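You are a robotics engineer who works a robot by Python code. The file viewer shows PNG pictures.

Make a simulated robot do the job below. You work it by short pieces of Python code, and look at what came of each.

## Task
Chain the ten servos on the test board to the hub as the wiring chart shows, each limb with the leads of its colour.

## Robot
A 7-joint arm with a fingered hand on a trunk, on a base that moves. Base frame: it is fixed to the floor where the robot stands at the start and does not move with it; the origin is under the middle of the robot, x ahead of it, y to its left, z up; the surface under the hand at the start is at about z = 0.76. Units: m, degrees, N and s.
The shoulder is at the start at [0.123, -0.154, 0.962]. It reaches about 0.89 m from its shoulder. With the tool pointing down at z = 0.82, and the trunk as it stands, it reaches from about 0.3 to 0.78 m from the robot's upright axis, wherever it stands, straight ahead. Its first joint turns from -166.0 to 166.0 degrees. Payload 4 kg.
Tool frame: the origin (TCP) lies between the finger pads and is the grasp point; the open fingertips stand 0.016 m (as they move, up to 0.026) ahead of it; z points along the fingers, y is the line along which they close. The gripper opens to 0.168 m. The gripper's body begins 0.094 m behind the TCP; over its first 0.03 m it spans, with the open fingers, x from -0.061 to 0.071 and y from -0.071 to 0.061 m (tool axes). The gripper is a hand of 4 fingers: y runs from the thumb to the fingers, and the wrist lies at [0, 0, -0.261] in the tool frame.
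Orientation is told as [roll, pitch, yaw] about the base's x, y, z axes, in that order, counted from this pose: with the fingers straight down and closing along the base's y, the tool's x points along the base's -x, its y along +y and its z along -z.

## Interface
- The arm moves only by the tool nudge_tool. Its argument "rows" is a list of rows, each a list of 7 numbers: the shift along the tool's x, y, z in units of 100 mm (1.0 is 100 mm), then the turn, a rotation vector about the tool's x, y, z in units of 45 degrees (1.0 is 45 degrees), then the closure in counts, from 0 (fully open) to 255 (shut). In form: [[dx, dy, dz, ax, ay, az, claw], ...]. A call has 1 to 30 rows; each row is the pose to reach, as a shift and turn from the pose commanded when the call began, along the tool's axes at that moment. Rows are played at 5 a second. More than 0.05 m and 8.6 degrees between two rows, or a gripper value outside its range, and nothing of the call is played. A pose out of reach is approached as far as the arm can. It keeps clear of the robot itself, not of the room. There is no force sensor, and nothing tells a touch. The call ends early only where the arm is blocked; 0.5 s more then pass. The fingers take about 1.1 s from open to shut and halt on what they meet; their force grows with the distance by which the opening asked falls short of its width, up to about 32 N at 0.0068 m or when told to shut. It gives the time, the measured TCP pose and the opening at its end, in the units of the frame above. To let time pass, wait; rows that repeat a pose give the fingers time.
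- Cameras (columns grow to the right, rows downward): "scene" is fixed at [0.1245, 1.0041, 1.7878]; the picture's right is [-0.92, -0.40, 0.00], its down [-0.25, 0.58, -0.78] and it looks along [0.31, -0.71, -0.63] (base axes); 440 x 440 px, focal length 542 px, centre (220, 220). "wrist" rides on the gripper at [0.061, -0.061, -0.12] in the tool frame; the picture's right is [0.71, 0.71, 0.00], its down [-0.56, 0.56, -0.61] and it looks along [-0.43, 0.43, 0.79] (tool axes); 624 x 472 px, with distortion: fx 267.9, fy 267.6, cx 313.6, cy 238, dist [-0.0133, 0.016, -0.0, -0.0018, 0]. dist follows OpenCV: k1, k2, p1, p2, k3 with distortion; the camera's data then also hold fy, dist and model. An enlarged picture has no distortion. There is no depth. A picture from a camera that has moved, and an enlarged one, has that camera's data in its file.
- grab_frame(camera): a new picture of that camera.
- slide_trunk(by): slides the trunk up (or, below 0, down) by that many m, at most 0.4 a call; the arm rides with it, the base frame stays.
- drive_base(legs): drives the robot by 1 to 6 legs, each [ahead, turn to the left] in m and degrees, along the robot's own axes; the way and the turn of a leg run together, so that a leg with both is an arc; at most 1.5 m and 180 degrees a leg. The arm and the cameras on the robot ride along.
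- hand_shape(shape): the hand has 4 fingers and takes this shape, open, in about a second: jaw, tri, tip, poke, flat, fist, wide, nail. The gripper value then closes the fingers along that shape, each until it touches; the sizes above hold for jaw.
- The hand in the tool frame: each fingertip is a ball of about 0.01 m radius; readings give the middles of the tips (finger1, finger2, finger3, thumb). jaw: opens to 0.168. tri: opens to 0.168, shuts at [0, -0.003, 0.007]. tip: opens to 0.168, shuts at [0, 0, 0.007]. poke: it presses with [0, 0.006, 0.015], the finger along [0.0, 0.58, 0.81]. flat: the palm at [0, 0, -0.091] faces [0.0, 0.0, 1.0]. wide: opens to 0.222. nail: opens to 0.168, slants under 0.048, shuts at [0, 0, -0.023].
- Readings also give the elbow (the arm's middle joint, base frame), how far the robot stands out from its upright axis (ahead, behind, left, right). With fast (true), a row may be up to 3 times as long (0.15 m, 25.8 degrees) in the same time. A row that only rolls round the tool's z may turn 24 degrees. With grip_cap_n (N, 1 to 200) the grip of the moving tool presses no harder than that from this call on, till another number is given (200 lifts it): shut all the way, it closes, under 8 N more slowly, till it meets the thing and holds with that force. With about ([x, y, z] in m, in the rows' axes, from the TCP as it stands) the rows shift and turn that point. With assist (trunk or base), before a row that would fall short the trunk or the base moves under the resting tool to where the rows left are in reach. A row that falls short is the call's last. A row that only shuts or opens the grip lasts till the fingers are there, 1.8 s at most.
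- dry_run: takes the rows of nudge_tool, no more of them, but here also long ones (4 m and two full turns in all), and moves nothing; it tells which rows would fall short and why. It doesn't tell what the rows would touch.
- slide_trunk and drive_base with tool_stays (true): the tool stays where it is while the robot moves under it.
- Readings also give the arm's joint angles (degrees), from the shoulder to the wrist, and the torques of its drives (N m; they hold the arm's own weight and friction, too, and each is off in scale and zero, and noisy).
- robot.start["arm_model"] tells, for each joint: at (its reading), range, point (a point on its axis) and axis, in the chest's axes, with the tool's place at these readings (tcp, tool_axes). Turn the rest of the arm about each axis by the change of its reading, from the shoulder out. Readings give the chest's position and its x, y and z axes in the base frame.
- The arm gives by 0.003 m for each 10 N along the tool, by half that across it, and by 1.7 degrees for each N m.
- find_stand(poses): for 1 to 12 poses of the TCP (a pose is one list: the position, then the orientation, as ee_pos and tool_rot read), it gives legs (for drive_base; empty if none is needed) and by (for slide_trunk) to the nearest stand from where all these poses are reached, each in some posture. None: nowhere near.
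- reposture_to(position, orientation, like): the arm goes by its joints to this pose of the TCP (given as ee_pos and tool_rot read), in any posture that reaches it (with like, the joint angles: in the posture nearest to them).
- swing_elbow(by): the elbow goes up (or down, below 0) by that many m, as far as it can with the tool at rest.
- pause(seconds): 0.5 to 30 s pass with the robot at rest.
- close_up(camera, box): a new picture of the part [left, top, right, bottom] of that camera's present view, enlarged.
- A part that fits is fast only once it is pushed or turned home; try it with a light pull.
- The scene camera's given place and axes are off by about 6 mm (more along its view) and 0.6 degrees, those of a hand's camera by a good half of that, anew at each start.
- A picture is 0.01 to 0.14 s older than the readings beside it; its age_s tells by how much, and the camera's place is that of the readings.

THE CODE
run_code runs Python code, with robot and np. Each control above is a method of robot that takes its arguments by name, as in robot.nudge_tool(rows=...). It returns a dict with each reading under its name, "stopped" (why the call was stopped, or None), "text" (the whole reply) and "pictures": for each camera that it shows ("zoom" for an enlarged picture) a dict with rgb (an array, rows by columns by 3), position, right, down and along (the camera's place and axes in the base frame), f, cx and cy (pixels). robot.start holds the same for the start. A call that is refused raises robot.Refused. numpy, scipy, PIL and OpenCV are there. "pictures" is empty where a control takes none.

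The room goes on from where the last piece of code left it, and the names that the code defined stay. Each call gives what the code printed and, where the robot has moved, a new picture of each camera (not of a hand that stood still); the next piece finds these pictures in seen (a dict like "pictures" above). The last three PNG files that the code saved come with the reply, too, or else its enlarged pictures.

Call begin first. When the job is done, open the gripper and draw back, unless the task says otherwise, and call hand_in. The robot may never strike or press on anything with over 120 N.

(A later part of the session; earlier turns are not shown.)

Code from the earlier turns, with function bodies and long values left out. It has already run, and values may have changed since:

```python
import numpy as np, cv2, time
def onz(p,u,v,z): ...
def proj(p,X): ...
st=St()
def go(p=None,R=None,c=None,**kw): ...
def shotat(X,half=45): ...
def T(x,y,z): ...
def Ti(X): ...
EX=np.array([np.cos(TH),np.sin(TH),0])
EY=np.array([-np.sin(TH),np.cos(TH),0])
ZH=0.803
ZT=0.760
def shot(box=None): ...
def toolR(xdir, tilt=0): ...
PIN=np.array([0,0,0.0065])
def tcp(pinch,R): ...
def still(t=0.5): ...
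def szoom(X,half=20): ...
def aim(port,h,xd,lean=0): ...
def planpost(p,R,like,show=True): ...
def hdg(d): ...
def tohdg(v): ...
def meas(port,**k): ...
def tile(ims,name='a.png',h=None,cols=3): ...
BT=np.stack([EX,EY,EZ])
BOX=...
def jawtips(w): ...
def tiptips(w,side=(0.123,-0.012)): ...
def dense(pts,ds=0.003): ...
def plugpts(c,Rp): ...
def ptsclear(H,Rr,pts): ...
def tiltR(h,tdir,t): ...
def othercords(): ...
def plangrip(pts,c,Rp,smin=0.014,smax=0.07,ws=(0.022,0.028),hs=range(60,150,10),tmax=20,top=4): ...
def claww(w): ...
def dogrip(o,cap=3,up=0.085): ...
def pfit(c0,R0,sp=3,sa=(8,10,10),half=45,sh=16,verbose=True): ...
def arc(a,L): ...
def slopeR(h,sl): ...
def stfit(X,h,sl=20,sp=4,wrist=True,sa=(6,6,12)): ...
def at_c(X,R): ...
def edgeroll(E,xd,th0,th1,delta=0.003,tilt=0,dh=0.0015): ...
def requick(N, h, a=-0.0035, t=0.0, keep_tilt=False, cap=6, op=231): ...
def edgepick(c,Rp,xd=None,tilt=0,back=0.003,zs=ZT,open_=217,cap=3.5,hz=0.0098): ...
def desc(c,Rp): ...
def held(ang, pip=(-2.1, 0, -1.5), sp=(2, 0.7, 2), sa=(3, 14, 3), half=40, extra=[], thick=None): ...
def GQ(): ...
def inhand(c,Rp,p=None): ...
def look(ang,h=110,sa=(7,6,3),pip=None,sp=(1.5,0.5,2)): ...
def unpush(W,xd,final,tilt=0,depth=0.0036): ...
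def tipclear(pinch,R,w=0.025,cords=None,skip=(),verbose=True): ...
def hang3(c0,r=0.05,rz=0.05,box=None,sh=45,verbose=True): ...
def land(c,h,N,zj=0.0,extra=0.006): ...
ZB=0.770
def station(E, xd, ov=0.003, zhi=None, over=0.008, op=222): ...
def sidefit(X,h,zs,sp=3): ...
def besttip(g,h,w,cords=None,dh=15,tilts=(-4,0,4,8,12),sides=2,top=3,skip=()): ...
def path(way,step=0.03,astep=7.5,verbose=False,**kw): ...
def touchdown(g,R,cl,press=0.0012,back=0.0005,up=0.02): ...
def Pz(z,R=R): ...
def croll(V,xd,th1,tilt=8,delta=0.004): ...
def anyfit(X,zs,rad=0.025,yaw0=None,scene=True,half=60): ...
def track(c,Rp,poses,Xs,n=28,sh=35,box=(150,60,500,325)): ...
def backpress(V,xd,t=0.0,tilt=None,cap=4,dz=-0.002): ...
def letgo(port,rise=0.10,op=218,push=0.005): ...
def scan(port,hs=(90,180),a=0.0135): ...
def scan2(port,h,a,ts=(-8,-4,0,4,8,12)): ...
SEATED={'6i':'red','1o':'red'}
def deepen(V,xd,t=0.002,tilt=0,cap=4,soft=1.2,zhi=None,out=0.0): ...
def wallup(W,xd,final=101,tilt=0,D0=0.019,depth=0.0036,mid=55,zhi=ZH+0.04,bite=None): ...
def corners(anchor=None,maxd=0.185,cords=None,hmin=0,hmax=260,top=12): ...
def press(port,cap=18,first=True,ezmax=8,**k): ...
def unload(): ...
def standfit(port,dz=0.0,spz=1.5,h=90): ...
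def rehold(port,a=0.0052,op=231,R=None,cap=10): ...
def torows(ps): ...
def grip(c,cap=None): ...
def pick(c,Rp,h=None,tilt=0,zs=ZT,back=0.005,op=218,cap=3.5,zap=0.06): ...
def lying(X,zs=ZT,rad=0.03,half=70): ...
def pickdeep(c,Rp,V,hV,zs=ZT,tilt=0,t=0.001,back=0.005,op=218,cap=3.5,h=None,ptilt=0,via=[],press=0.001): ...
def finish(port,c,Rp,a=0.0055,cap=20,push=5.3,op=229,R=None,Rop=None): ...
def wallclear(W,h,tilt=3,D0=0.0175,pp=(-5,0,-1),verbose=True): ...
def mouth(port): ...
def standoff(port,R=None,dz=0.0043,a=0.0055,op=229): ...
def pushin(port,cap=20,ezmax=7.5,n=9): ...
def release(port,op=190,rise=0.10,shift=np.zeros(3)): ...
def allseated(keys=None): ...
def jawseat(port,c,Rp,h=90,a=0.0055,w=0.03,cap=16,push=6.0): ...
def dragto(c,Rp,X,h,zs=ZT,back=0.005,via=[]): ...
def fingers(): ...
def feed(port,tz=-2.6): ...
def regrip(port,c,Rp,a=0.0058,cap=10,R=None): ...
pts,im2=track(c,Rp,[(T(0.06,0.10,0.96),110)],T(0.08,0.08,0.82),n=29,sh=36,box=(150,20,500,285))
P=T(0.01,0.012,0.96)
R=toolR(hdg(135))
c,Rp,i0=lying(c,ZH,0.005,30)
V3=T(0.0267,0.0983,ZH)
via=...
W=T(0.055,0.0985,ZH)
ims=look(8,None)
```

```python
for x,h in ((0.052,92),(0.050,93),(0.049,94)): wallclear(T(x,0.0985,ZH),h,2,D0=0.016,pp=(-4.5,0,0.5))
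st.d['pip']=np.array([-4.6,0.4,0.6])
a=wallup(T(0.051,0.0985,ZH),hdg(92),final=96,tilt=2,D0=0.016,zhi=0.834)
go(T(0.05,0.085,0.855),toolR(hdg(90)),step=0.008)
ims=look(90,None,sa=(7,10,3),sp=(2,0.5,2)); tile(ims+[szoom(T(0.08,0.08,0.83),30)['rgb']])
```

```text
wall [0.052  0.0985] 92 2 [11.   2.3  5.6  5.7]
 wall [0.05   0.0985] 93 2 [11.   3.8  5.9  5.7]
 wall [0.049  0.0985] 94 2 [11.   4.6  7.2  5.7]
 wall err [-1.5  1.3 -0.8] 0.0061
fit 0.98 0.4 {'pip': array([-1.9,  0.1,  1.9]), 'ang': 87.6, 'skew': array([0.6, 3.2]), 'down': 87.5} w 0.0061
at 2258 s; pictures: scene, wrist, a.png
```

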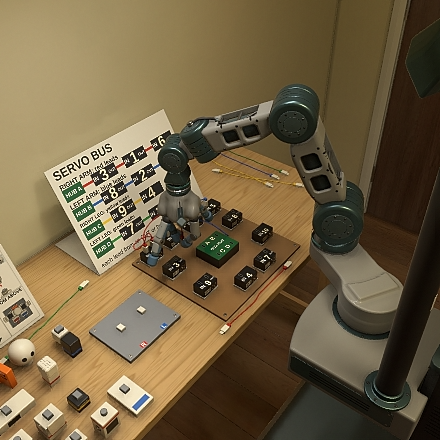

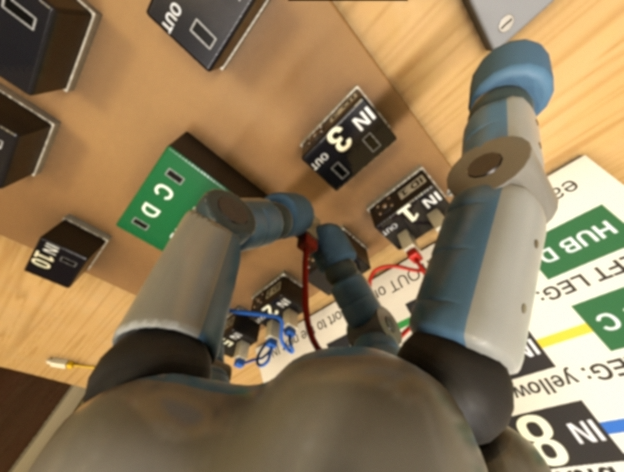

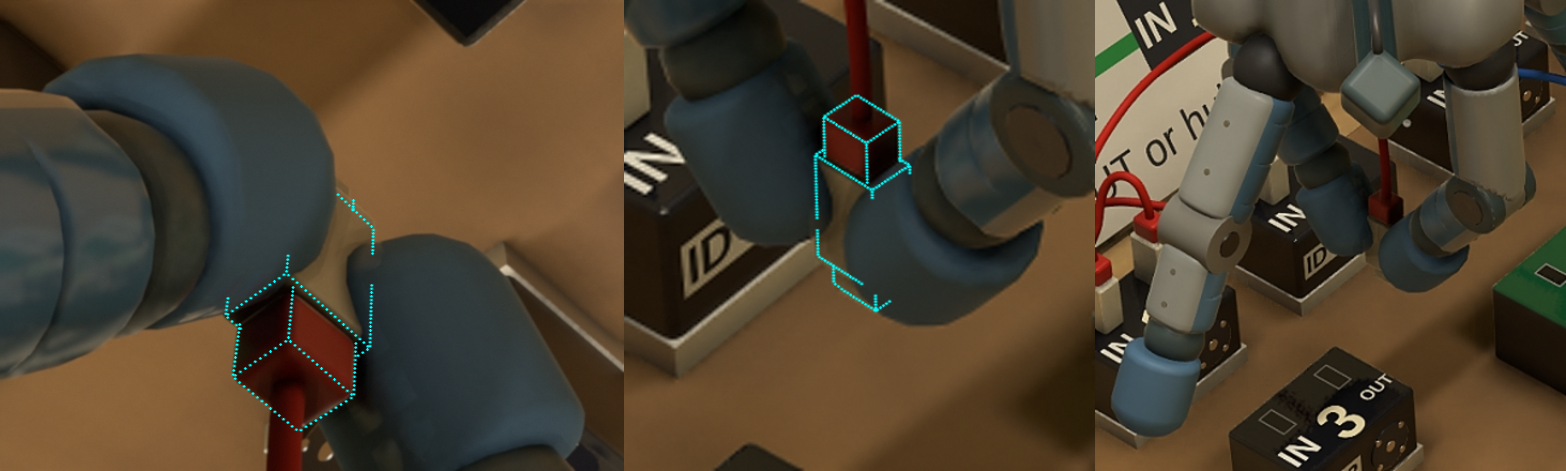

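```python
grip(255,cap=5)
def toport(port,h=90,hh=0.014):
    pp,R=aim(port,hh,hdg(h)); print('  tool hdg %.1f tilt %.1f'%(tohdg(R[:,0]),np.degrees(np.arcsin(-R[2,0])))); tipclear(pp+R@PIN-[0,0,hh+0.004],R,0.006)
    path([(np.r_[pp[:2],max(pp[2]+0.006,min(st.cp[2],pp[2]+0.02))],R,255,0.007),(pp,R,255,0.004)],astep=3); still(); ims=meas(port)
    if abs(st.yawerr-(h+45)%90+45)>1.5 or np.abs(st.lean).max()>2:
        pp,R=aim(port,0.008,hdg(h)); go(pp,R,step=0.004,astep=2); still(); ims=meas(port)
    return ims
ims=toport('3o'); ims+=mouth('3o'); tile(ims+[szoom(T(0.09,0.11,0.85),34)['rgb'],shot()['rgb']])
```

```text
tool hdg 93.2 tilt 2.4
 clear f1,f2,f3,th [[51.1, 4.9, 32.5, 4.9], [42.8, 4.9, 23.7, 4.9], [38.2, 4.9, 16.3, 4.9]]
  tip [-0.8  0.6 12.8] lean [-0.8  0.8] yaw -0.6 pip [-2.4  0.4  1.9] ang 86.8 cc 0.39 err [-0.9  1.3 -1.8]
  tip [-0.2  0.6  4.3] lean [-1.8  1.6] yaw -0.8 pip [-2.7  0.4  1.8] ang 86.0 cc 0.34 err [-0.3  0.1  0.4]
  tip [-1.   0.1  2. ] lean [-2.   1.7] yaw -0.5 pip [-2.5  0.2  1.7] ang 85.9 cc 0.42 err [-0.1  0.2  0.5]
  tip [ 0.1  0.1 -0.1] lean [-2.1  0.3] yaw -1.6 pip [-2.9  0.6  1.9] ang 87.2 cc 0.38 err [ 0.3  1.  -0.6]
at 2267 s; pictures: scene, wrist, a.png
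```

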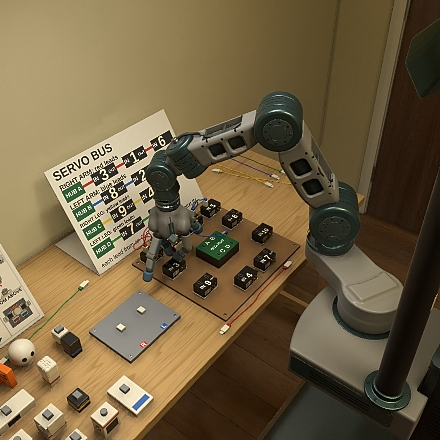

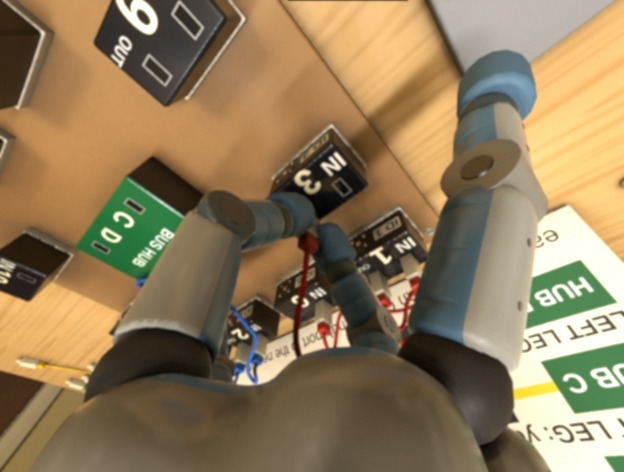

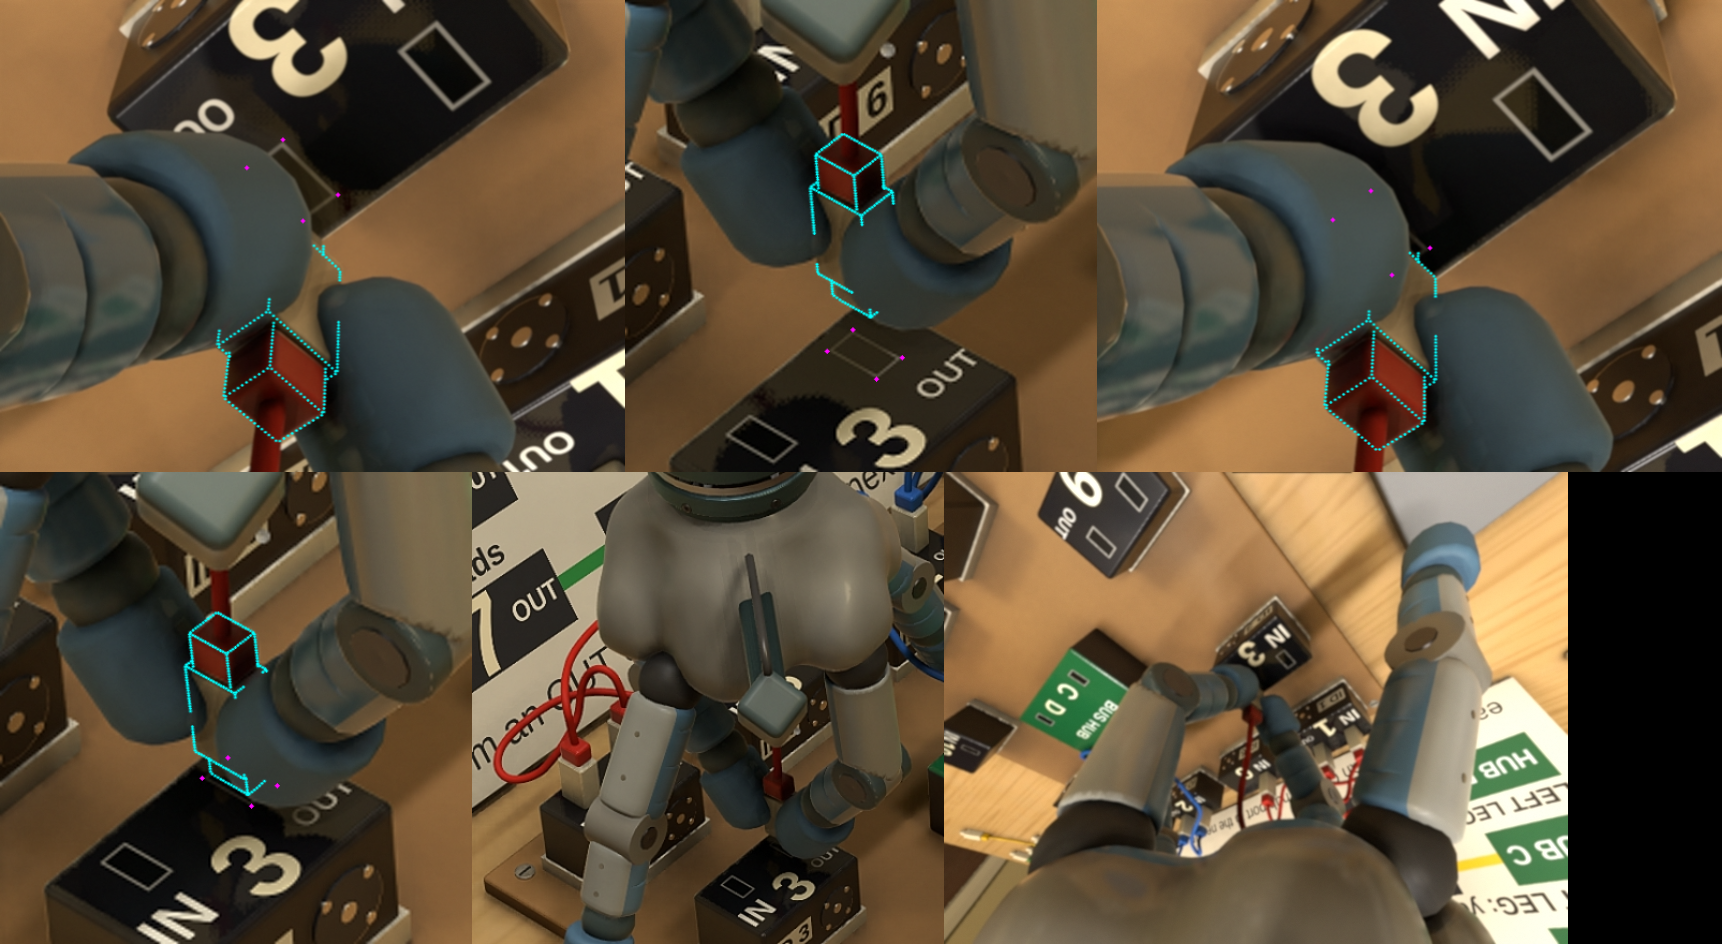

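```python
ims=feed('3o'); c,Rp,ims=pushin('3o',cap=13,ezmax=5.5); tile(ims)
```

```text
feed [(0.1, 1.0), (-2.5, -0.2)] w 0.0055
  tip [ 0.4  0.1 -2.5] lean [-3.   0.8] yaw -1.4 pip [-3.   1.   2.1] ang 86.7 cc 0.33 err [ 0.1  1.6 -0.2]
  ez 0.9 hp 16.3 tip [ 0.   0.1 -2.7] lean [-3.2  0.2] yaw -2.2 w 0.0036
  ez 1.7 hp 15.3 tip [ 0.3  0.1 -2.5] lean [-2.  -2.1] yaw 0.9 w 0.0036
  ez 2.9 hp 14.7 tip [-0.   0.1 -3.6] lean [-2.4 -0.6] yaw 1.0 w 0.0036
  ez 2.8 hp 12.8 tip [-0.3  0.  -5.7] lean [-1.9 -0.7] yaw 0.5 w 0.0036
  ez 3.6 hp 11.8 tip [-0.6 -0.1 -7.6] lean [-3.1  1.2] yaw -1.1 w 0.0036
  ez 5.1 hp 11.5 tip [-0.5 -0.2 -7.7] lean [-1.8 -0. ] yaw -0.5 w 0.0044
at 2278 s; pictures: scene, wrist, a.png
```

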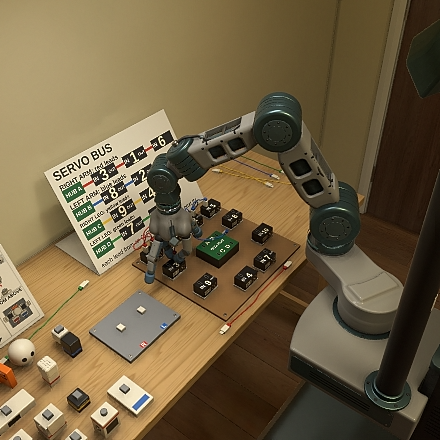

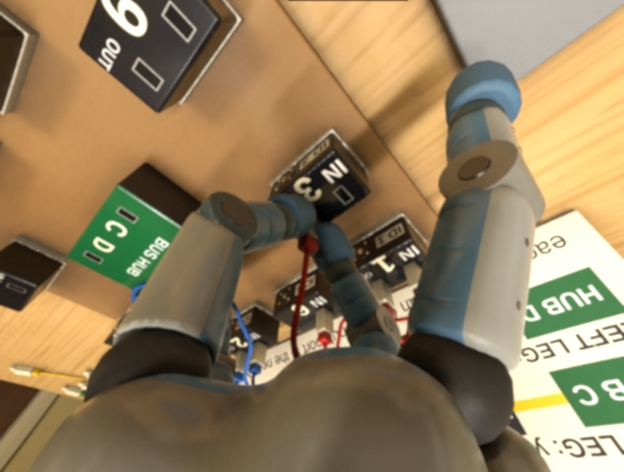

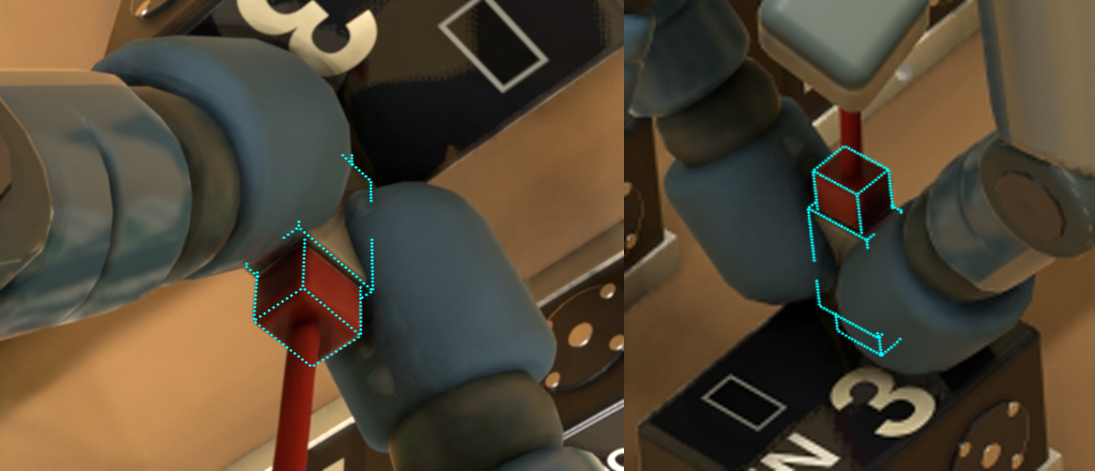

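```python
c,Rp,ims=standoff('3o',dz=0.0,op=220); SEATED['3o']='red'
go(st.cp+[0,0,0.03],step=0.006); still(); tile(ims+[szoom(T(0.09,0.11,0.87),34)['rgb'],shot([200,150,560,420])['rgb']],cols=4)
```

```text
stand tip [ 0.1  0.1 -7.2] rot [-2.7  0.6 -1.2] fit 1.27 0.66
at 2284 s; pictures: scene, wrist, a.png
```

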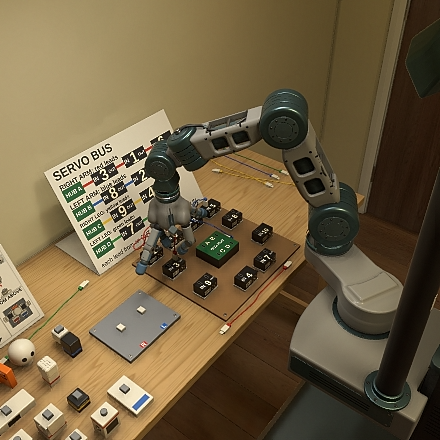

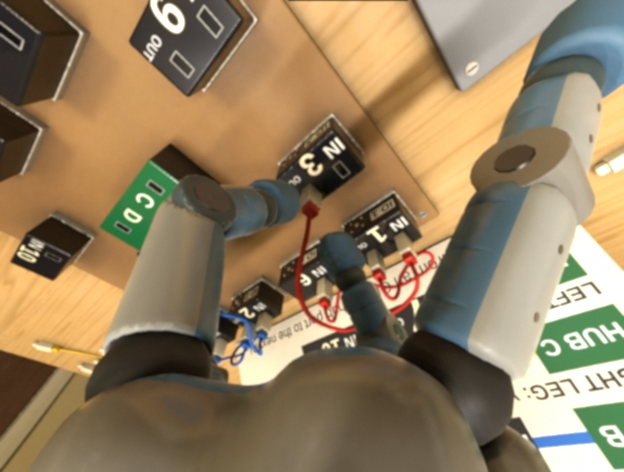

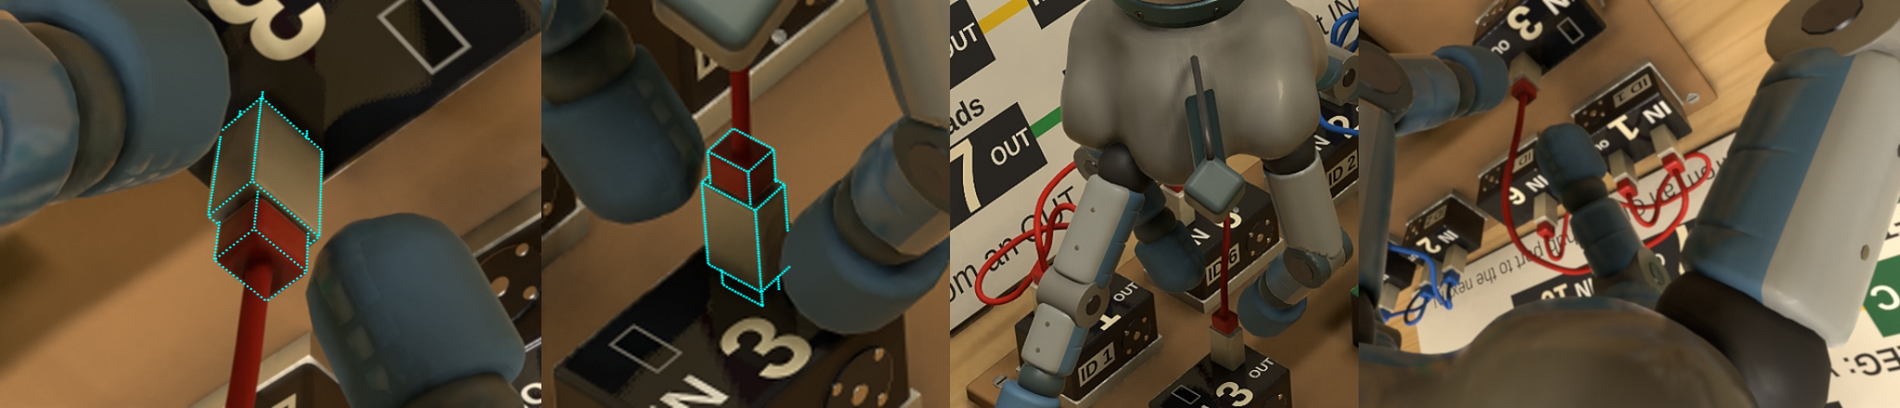

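```python
go(st.cp+[0,0,0.05]-0.004*EX+0.004*EY,step=0.008); go(st.cp+[0,0,0.04]-0.02*EX,step=0.015)
go(T(-0.03,-0.05,0.98),toolR(hdg(135)),218,step=0.025); go(T(0.04,-0.34,0.95),toolR(hdg(170)),step=0.025); still()
ims=allseated(['1i','1o','6i','3o']); tile(ims+[szoom(T(0.08,0.09,0.83),34)['rgb'],shot()['rgb']])
```

```text
1i seat dz -0.1 tilt [-0.6  0.1 -1.5] fit 1.28 0.86
1o seat dz -0.1 tilt [-0.7 -1.1  1.5] fit 1.46 0.76
6i seat dz -0.4 tilt [-0.3 -0.5  0.4] fit 1.53 0.8
3o seat dz -0.5 tilt [-1.5 -1.3  1.2] fit 1.36 0.81
at 2292 s; pictures: scene, wrist, a.png
```

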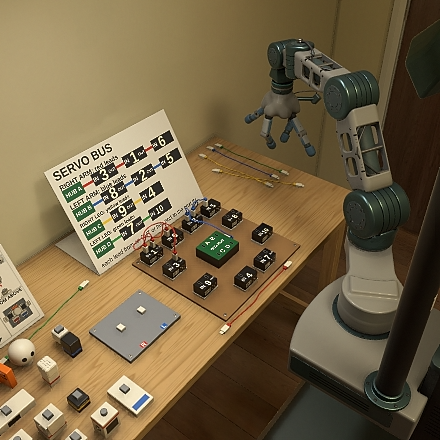

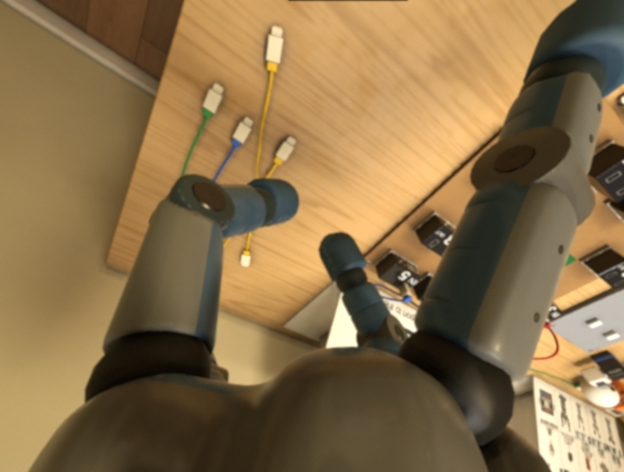

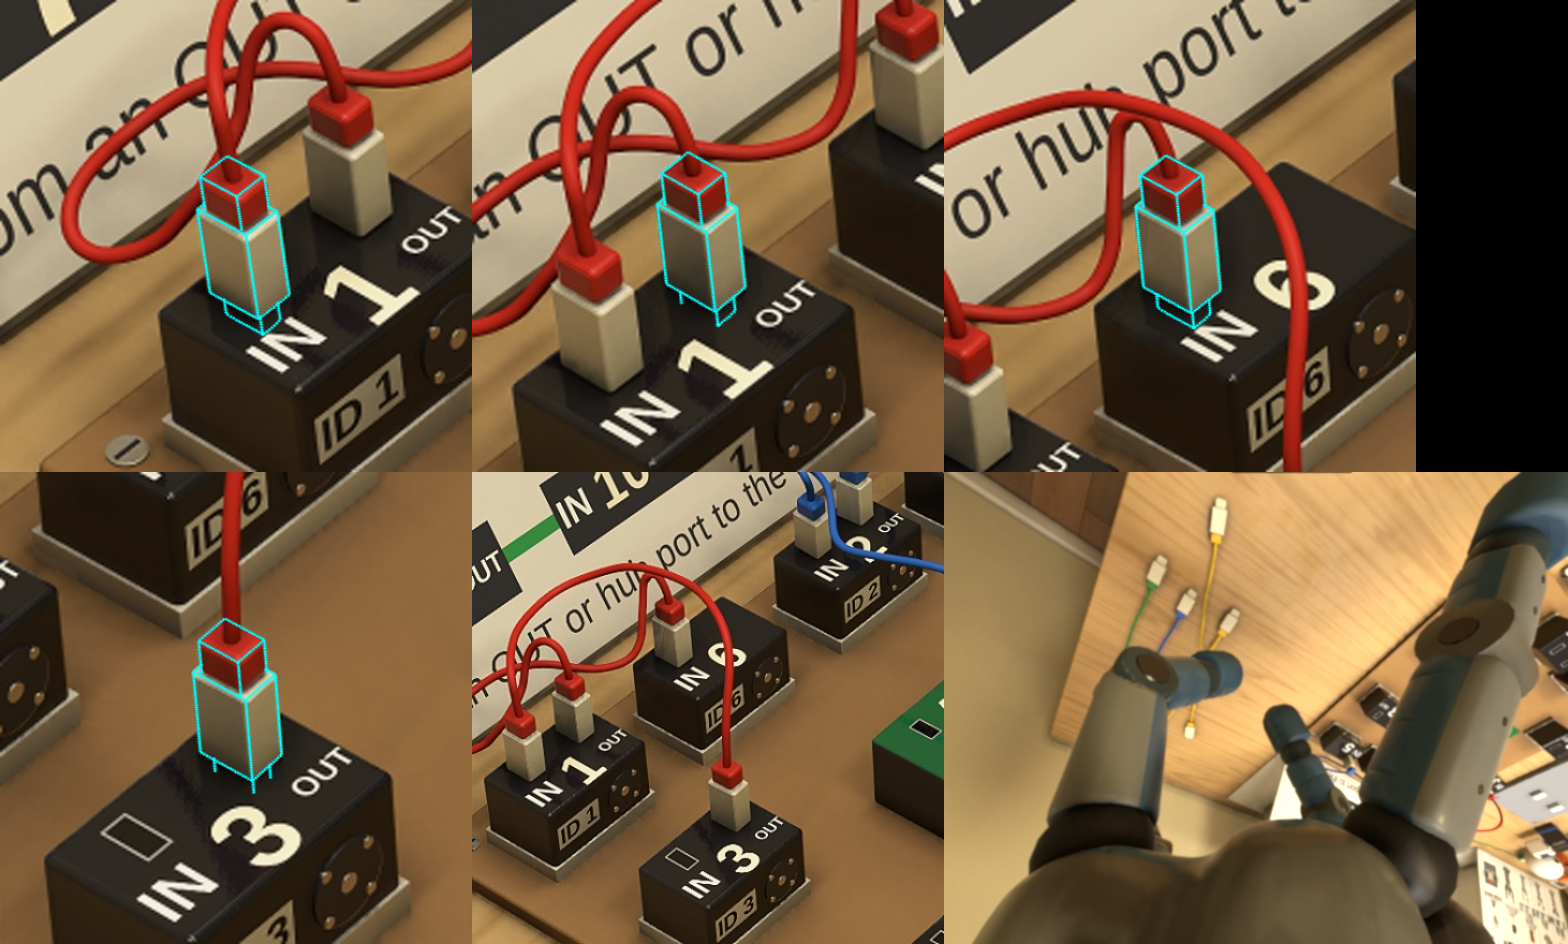

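```python
st.col='red'
go(T(-0.12,-0.05,0.98),toolR(hdg(120)),step=0.025); go(T(-0.16,0.17,0.92),toolR(hdg(95)),218,step=0.025); still(); print(st.r['joint angles'])
c,Rp,ims=lying(T(-0.18,0.17,ZT),rad=0.04,half=90); tile(ims+[shot()['rgb'],szoom(T(-0.16,0.05,0.77),65)['rgb']])
```

```text
[15.4, -76.7, -15.4, 130.5, 0.1, 65.0, 56.5]
plug at [-0.1737  0.189   0.7639] heading in table frame 90.8 fit 0.82 1.82 0.89
at 2298 s; pictures: scene, wrist, a.png
```

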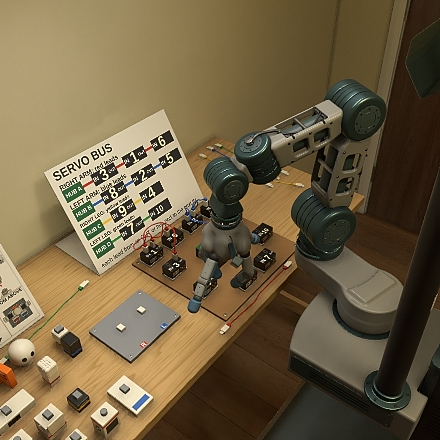

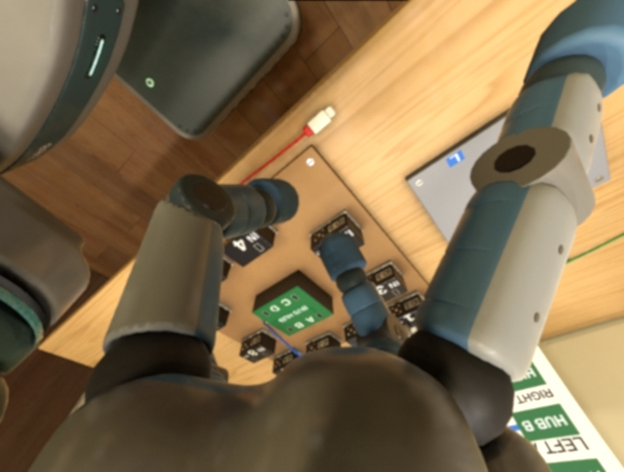

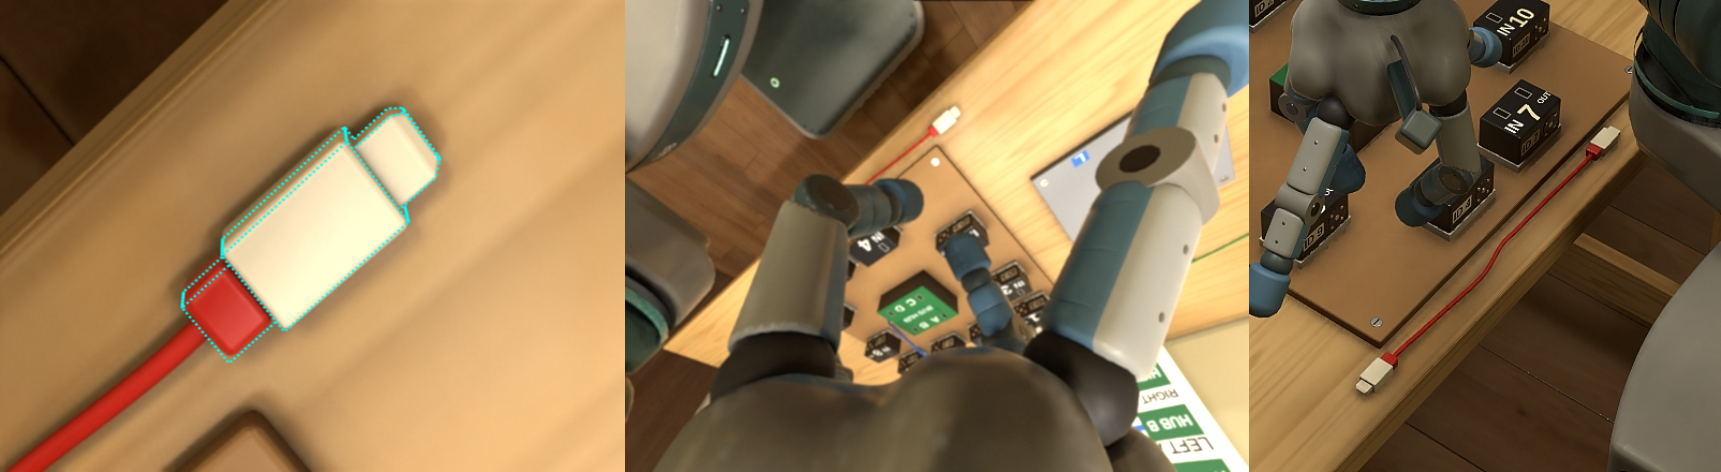

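```python
tipclear(c-0.005*Rp[:,0]+[0,0,0.0063],toolR(Rp[:,0]),0.0245); VB=T(-0.169,0.169,ZB); tipclear(VB+[0,0,0.003],toolR(hdg(135),2),0.007)
via=[(T(-0.173,0.176,0.818),None,255,0.008),(T(-0.169,0.169,0.819),toolR(hdg(135),2),255,0.008)]
ims=pickdeep(c,Rp,VB,135,tilt=2,via=via); tile(ims); print(st.r['joint angles'])
```

```text
clear f1,f2,f3,th [[18.6, 0.1, 8.7, 0.1], [9.6, 0.1, -0.2, 0.1], [1.6, 0.1, -7.4, 0.1]]
 clear f1,f2,f3,th [[56.9, -1.1, 3.5, -1.1], [45.0, -1.1, 3.3, -1.1], [33.8, -1.1, -2.3, -1.1]]
  JOINTS [ 11.7 -77.2  -6.6 140.8  -0.1  45.8  65. ]
pick err [-0.8  1.4  1. ] [-0.7  1.5  0.7] w 0.0118 [[8.5, 5.4], [-19.3, 6.3]]
 w 0.0097
  JOINTS [ 20.4 -87.1   5.9 140.    2.3  34.9  21.1]
 deepen err [-1.5  1.   1.2] 0.0095 0.0093
  JOINTS [ 20.5 -87.    3.1 139.5   2.4  38.2  20.8]
fit 0.38 -0.38 {'pip': array([-9.7, -1.9,  1.1]), 'ang': 24.6, 'skew': array([-2. ,  3.1]), 'down': 26.6} w 0.0001
[20.5, -87.0, 3.2, 139.4, 2.4, 38.2, 20.8]
at 2316 s; pictures: scene, wrist, a.png
```

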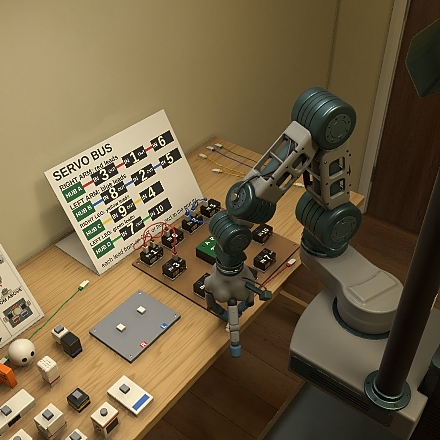

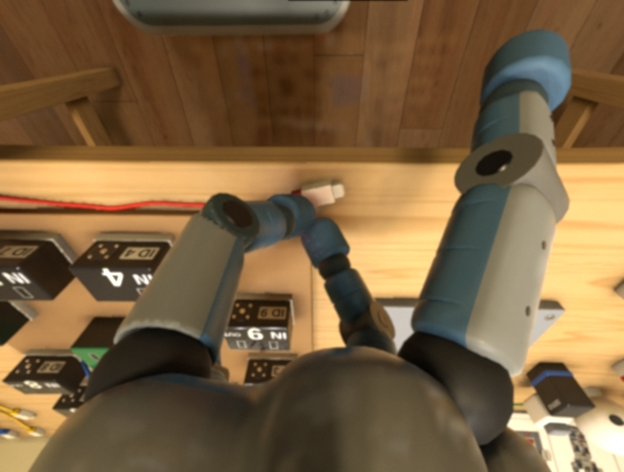

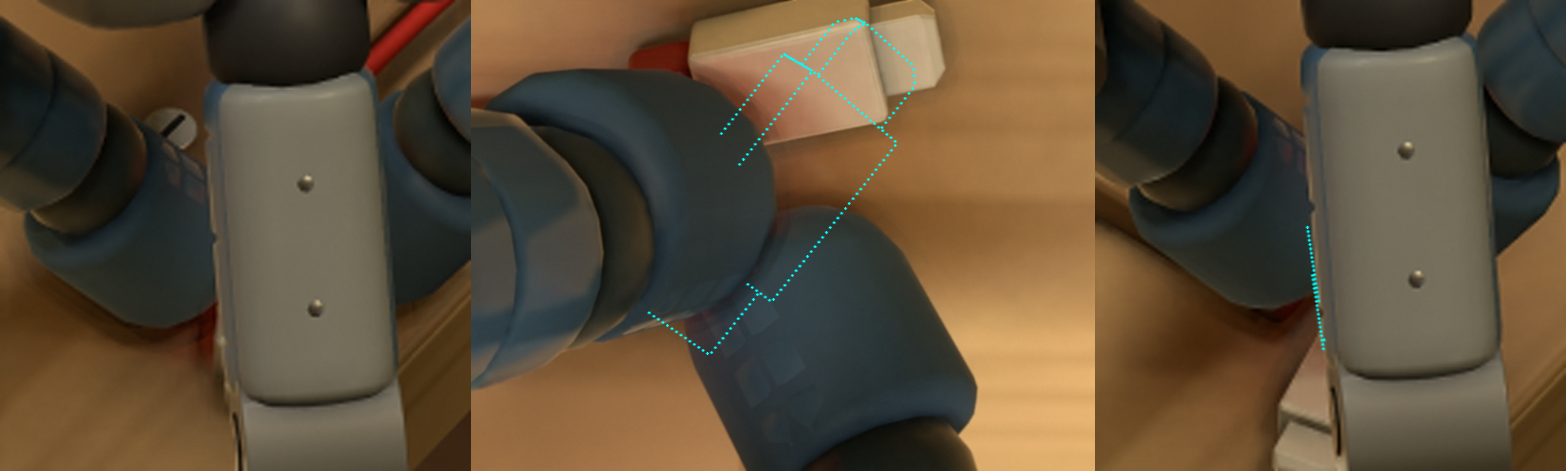

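```python
go(st.cp+[0,0,0.05],step=0.012); go(T(-0.16,0.19,0.88),toolR(hdg(100)),218,step=0.02); still()
c,Rp,ims=lying(T(-0.18,0.18,ZT),rad=0.02,half=60); tile(ims+[shotat(c,90)['rgb'],szoom(T(-0.18,-0.08,0.77),20)['rgb']])
```

```text
plug at [-0.1755  0.1745  0.764 ] heading in table frame 104.8 fit 0.87 1.78 0.98
at 2319 s; pictures: scene, wrist, a.png
```

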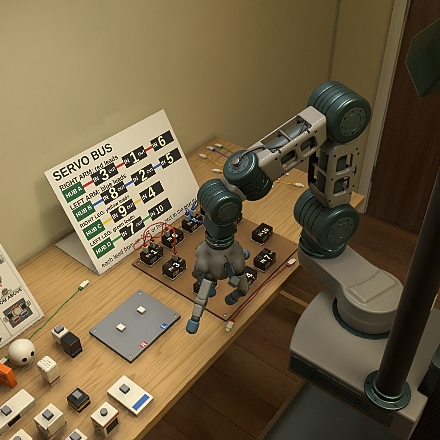

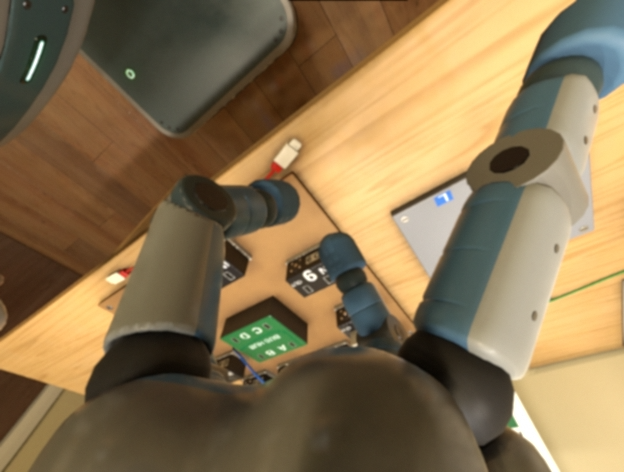

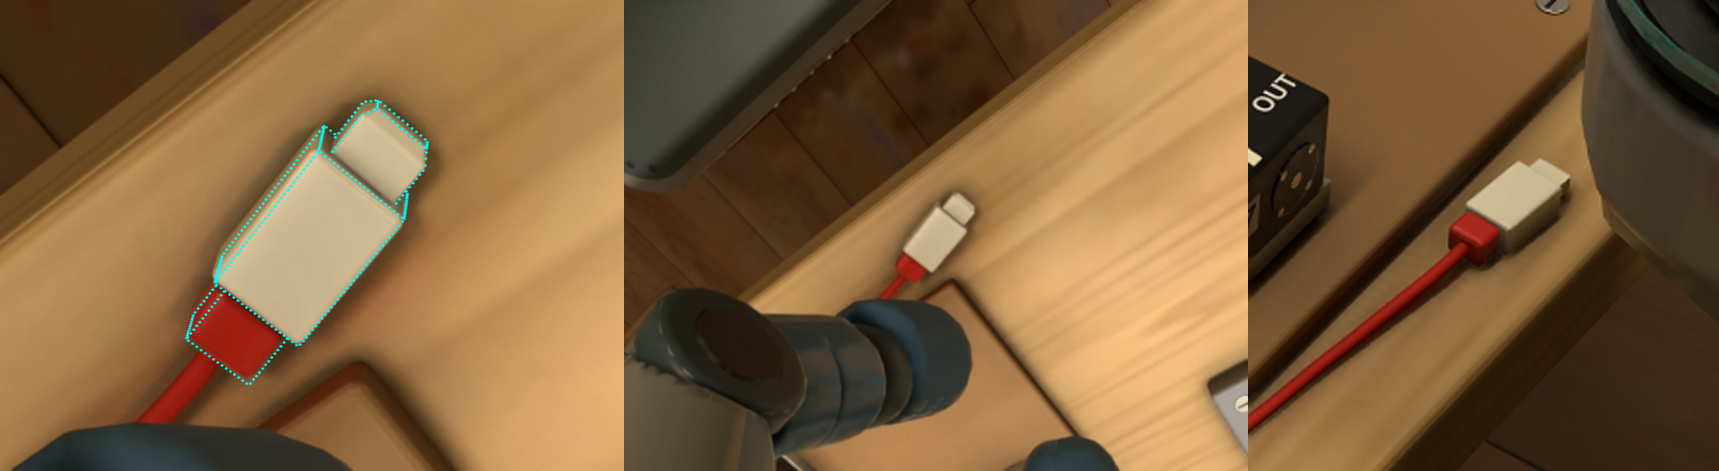

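```python
p=shotat(c,30); print(p['rgb'].shape)
for nm,uv,z in (('corner top',(368,392),ZB),('corner low',(358,362),ZT),('table edge a',(0,240),ZT),('table edge b',(360,0),ZT)): print(nm,np.round(Ti(onz(p,uv[0],uv[1],z)),4))
im=p['rgb'].copy()
for X in (T(-0.17,0.17,ZB),T(-0.16,0.17,ZB),T(-0.16,0.16,ZB),T(-0.195,0.17,ZT)):
    u,v=proj(p,X); cv2.circle(im,(int(u),int(v)),4,(255,0,255),-1)
tile([im])
```

```text
(471, 624, 3)
corner top [-0.1587  0.1702  0.77  ]
corner low [-0.1592  0.1683  0.76  ]
table edge a [-0.1952  0.1432  0.76  ]
table edge b [-0.1924  0.1942  0.76  ]
at 2319 s; pictures: a.png
```

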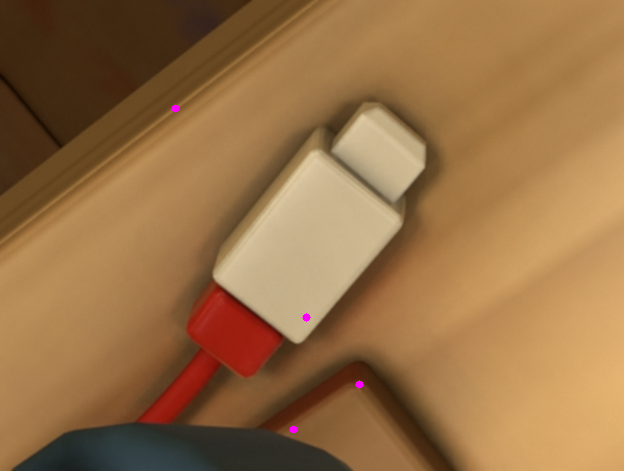

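```python
BOX[11]=((-0.16,-0.17,0.7),(0.16,0.17,0.77)); BOX[12]=((-0.193,-0.494,0.7),(0.5,1.0,0.76))
R=toolR(Rp[:,0],2); g=c+0.006*Rp[:,0]; g[2]=ZT+0.0106; tipclear(g,R,0.02)
go(tcp(g+[0,0,0.05],R),R,224,step=0.02); path([(tcp(g+[0,0,0.012],R),R,224,0.01),(tcp(g+[0,0,0.003],R),R,224,0.004)]); still()
e=st.p-st.cp; go(tcp(g,R)-e,step=0.0015); still(); print(np.round((st.p-tcp(g,R))@BT.T*1000,1))
a=shotat(c,40); grip(255,cap=3.5); still(0.5); print(st.w,np.round(st.tips*1000,1).tolist())
assert 0.002<st.w<0.013 and abs(st.tips[[1,3],1].mean())<0.003
z=st.cp[2]+0.004; X=T(-0.145,0.235,0)
path([(np.r_[st.cp[:2],z],None,255,0.002),(np.r_[T(-0.172,0.205,0)[:2],z],toolR(hdg(92),2),255,0.007),(np.r_[X[:2],z],toolR(hdg(85),2),255,0.007),(None,None,255)],astep=4); print(st.w)
path([(np.r_[X[:2],z-0.003],None,255,0.002),(None,None,230),(None,None,218),(None,None,218),(np.r_[X[:2],z+0.02],None,218,0.006),(np.r_[X[:2],z+0.09],None,218,0.02)]); still()
c,Rp,ims=lying(T(-0.145,0.23,ZT),rad=0.02,half=70); tile([a['rgb']]+ims+[szoom(T(-0.16,0.07,0.77),65)['rgb']])
```

```text
clear f1,f2,f3,th [[19.1, 0.4, -8.8, 0.9], [10.2, 0.4, -2.7, 0.9], [2.2, 0.4, -4.7, 0.9]]
  JOINTS [ 15.1 -84.7   6.9 139.9   2.8  36.1  54.4]
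[-0.3 -0.9  1.9]
0.0074 [[110.6, -0.1, -1.8], [0.3, 14.0, 6.5], [-126.4, 0.4, -15.0], [-0.2, -12.5, 6.3]]
0.007
plug at [-0.1469  0.2302  0.764 ] heading in table frame 78.3 fit 0.83 1.89 0.93
at 2334 s; pictures: scene, wrist, a.png
```

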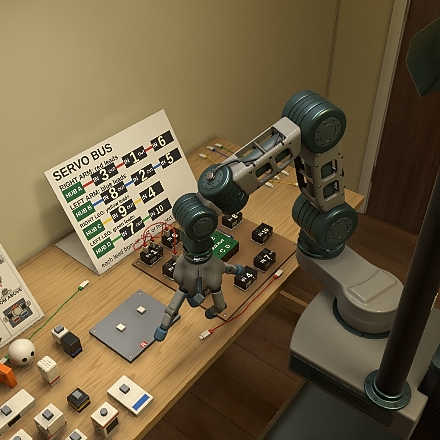

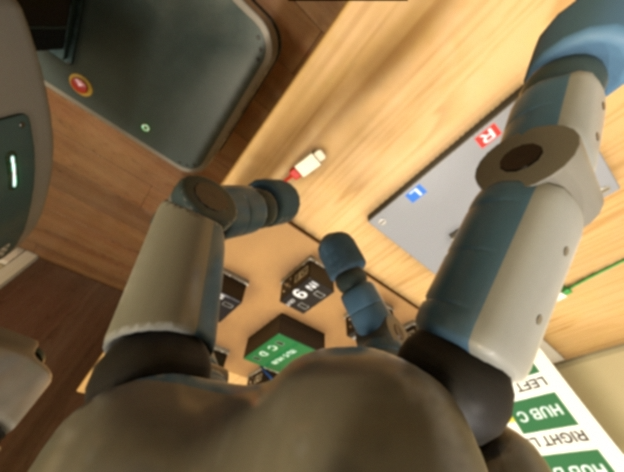

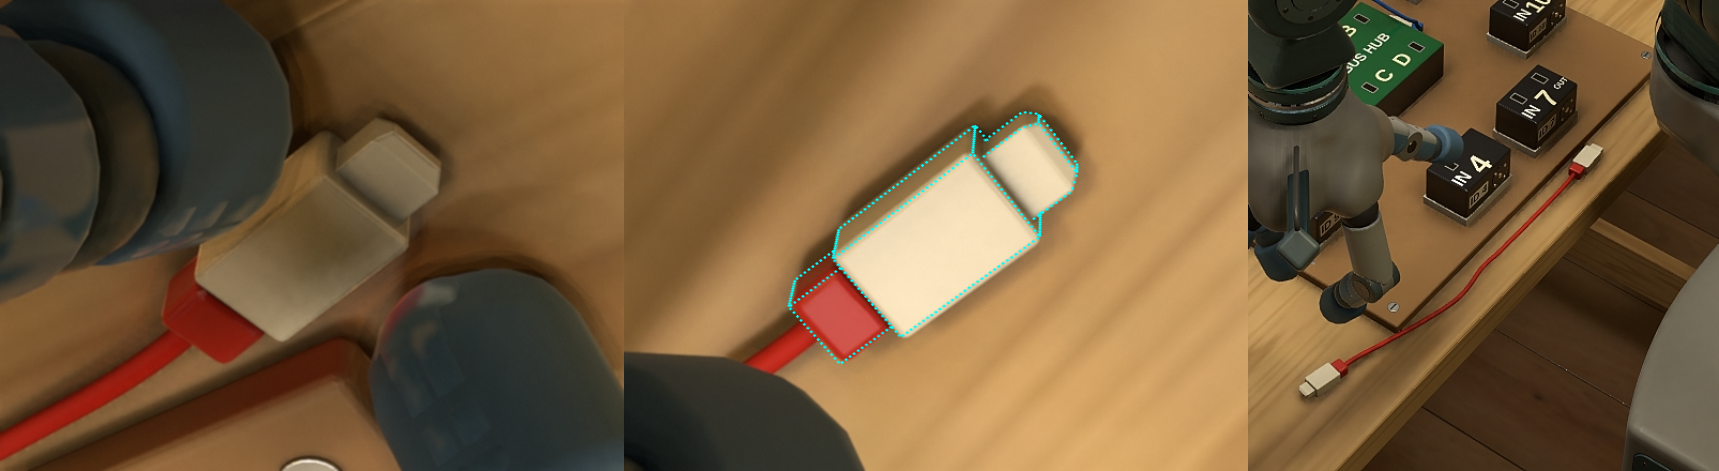

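```python
r=tipclear(c-0.005*Rp[:,0]+[0,0,0.0063],toolR(Rp[:,0]),0.0245); assert r[:2].min()>-1
V9=T(-0.0788,0.1519,ZH)
ims=pickdeep(c,Rp,V9,135,tilt=2); tile(ims); print(st.r['joint angles'])
```

```text
clear f1,f2,f3,th [[18.5, 0.0, 12.5, 0.0], [9.5, 0.0, 3.9, 0.0], [1.5, 0.0, -2.5, 0.0]]
pick err [-0.5  1.   0.7] [-0.7  1.5  0.7] w 0.0091 [[14.0, 7.1], [-13.1, 6.4]]
 deepen err [-1.   1.2 -0.3] 0.0075 0.0066
fit 1.42 0.77 {'pip': array([-5.5,  0.5, -0.4]), 'ang': 5.1, 'skew': array([2.1, 3.8]), 'down': 7.3} w 0.0063
[26.7, -76.4, 7.7, 125.3, 3.3, 47.1, 2.9]
at 2350 s; pictures: scene, wrist, a.png
```

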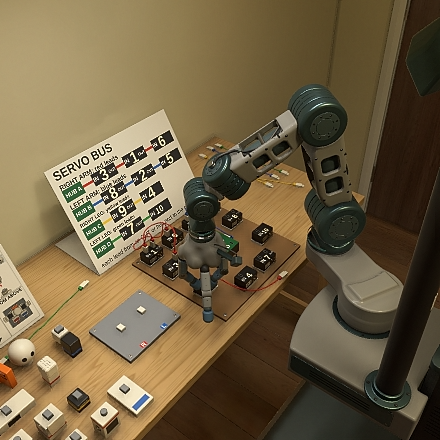

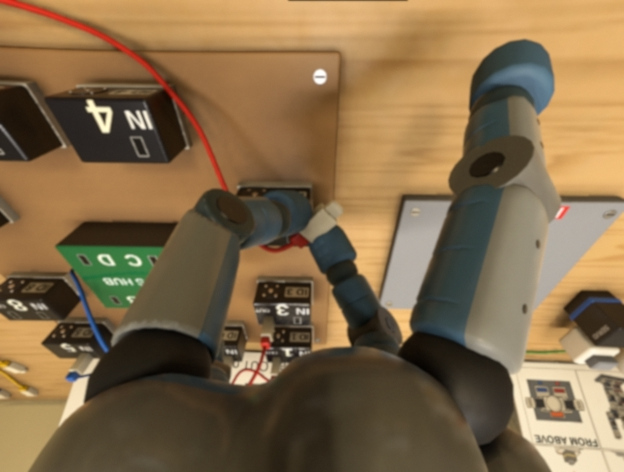

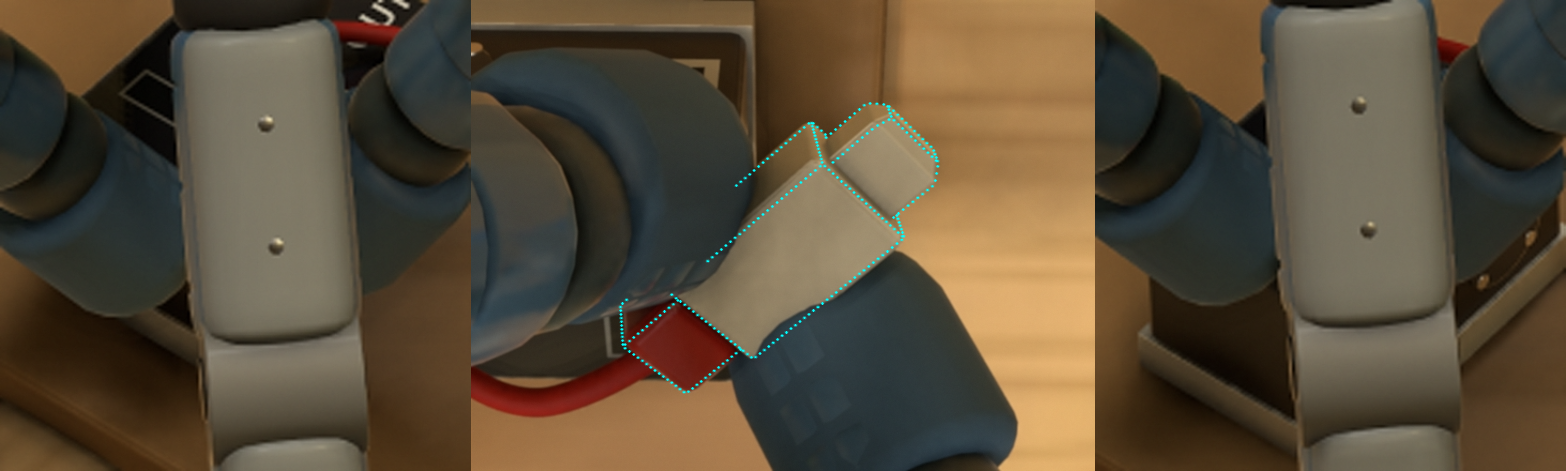

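```python
W=T(-0.066,0.0985,ZH); r=wallclear(W,90,2,D0=0.0165); assert r.min()>0
path([(T(-0.072,0.12,0.845),toolR(hdg(110),2),255,0.008),(T(-0.066,0.074,0.84),toolR(hdg(90),2),255,0.008)],astep=6)
ims=look(5,None)
a=wallup(W,hdg(90),final=95,tilt=2,D0=0.0165,zhi=0.834)
go(T(-0.075,0.075,0.865),toolR(hdg(90)),step=0.008)
ims+=look(89,None,sa=(7,10,3),sp=(2,0.5,2)); tile(ims+[szoom(T(-0.12,0.03,0.80),45)['rgb']])
```

```text
wall [-0.066   0.0985] 90 2 [ 9.   3.7 13.9 -4.8]
Traceback (most recent call last):
  File "code306", line 1, in <module>
    W=T(-0.066,0.0985,ZH); r=wallclear(W,90,2,D0=0.0165); assert r.min()>0
                                                                 ^^^^^^^^^
AssertionError
at 2350 s; pictures: none, as the robot has not moved
```

```python
W=T(-0.057,0.0985,ZH); r=wallclear(W,90,2,D0=0.0165); assert r.min()>0
path([(T(-0.068,0.12,0.845),toolR(hdg(110),2),255,0.008),(T(-0.057,0.074,0.84),toolR(hdg(90),2),255,0.008)],astep=6)
ims=look(5,None)
a=wallup(W,hdg(90),final=95,tilt=2,D0=0.0165,zhi=0.834)
go(T(-0.07,0.075,0.865),toolR(hdg(90)),step=0.008)
ims+=look(89,None,sa=(7,10,3),sp=(2,0.5,2)); tile(ims+[szoom(T(-0.12,0.03,0.80),45)['rgb']])
```

```text
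wall [-0.057   0.0985] 90 2 [ 9.   3.7  6.  -0.9]
Traceback (most recent call last):
  File "code307", line 1, in <module>
    W=T(-0.057,0.0985,ZH); r=wallclear(W,90,2,D0=0.0165); assert r.min()>0
                                                                 ^^^^^^^^^
AssertionError
at 2350 s; pictures: none, as the robot has not moved
```

```python
W=T(-0.0535,0.0985,ZH); r=wallclear(W,88,2,D0=0.0165); assert r.min()>0
path([(T(-0.066,0.12,0.845),toolR(hdg(110),2),255,0.008),(T(-0.054,0.074,0.84),toolR(hdg(88),2),255,0.008)],astep=6)
ims=look(5,None)
a=wallup(W,hdg(88),final=95,tilt=2,D0=0.0165,zhi=0.834)
go(T(-0.07,0.075,0.865),toolR(hdg(90)),step=0.008)
ims+=look(89,None,sa=(7,10,3),sp=(2,0.5,2)); tile(ims+[szoom(T(-0.12,0.03,0.80),45)['rgb']])
```

```text
wall [-0.0535  0.0985] 88 2 [9.  3.7 7.1 1.6]
fit 1.22 0.7 {'pip': array([-5.2,  0.8,  0.5]), 'ang': 7.0, 'skew': array([3. , 4.3]), 'down': 8.9} w 0.0063
 wall err [-0.1  0.5 -1.6] 0.0064
fit 1.06 0.61 {'pip': array([-5.3,  0.3,  0.9]), 'ang': 89.0, 'skew': array([4. , 2.6]), 'down': 86.0} w 0.0064
at 2371 s; pictures: scene, wrist, a.png
```

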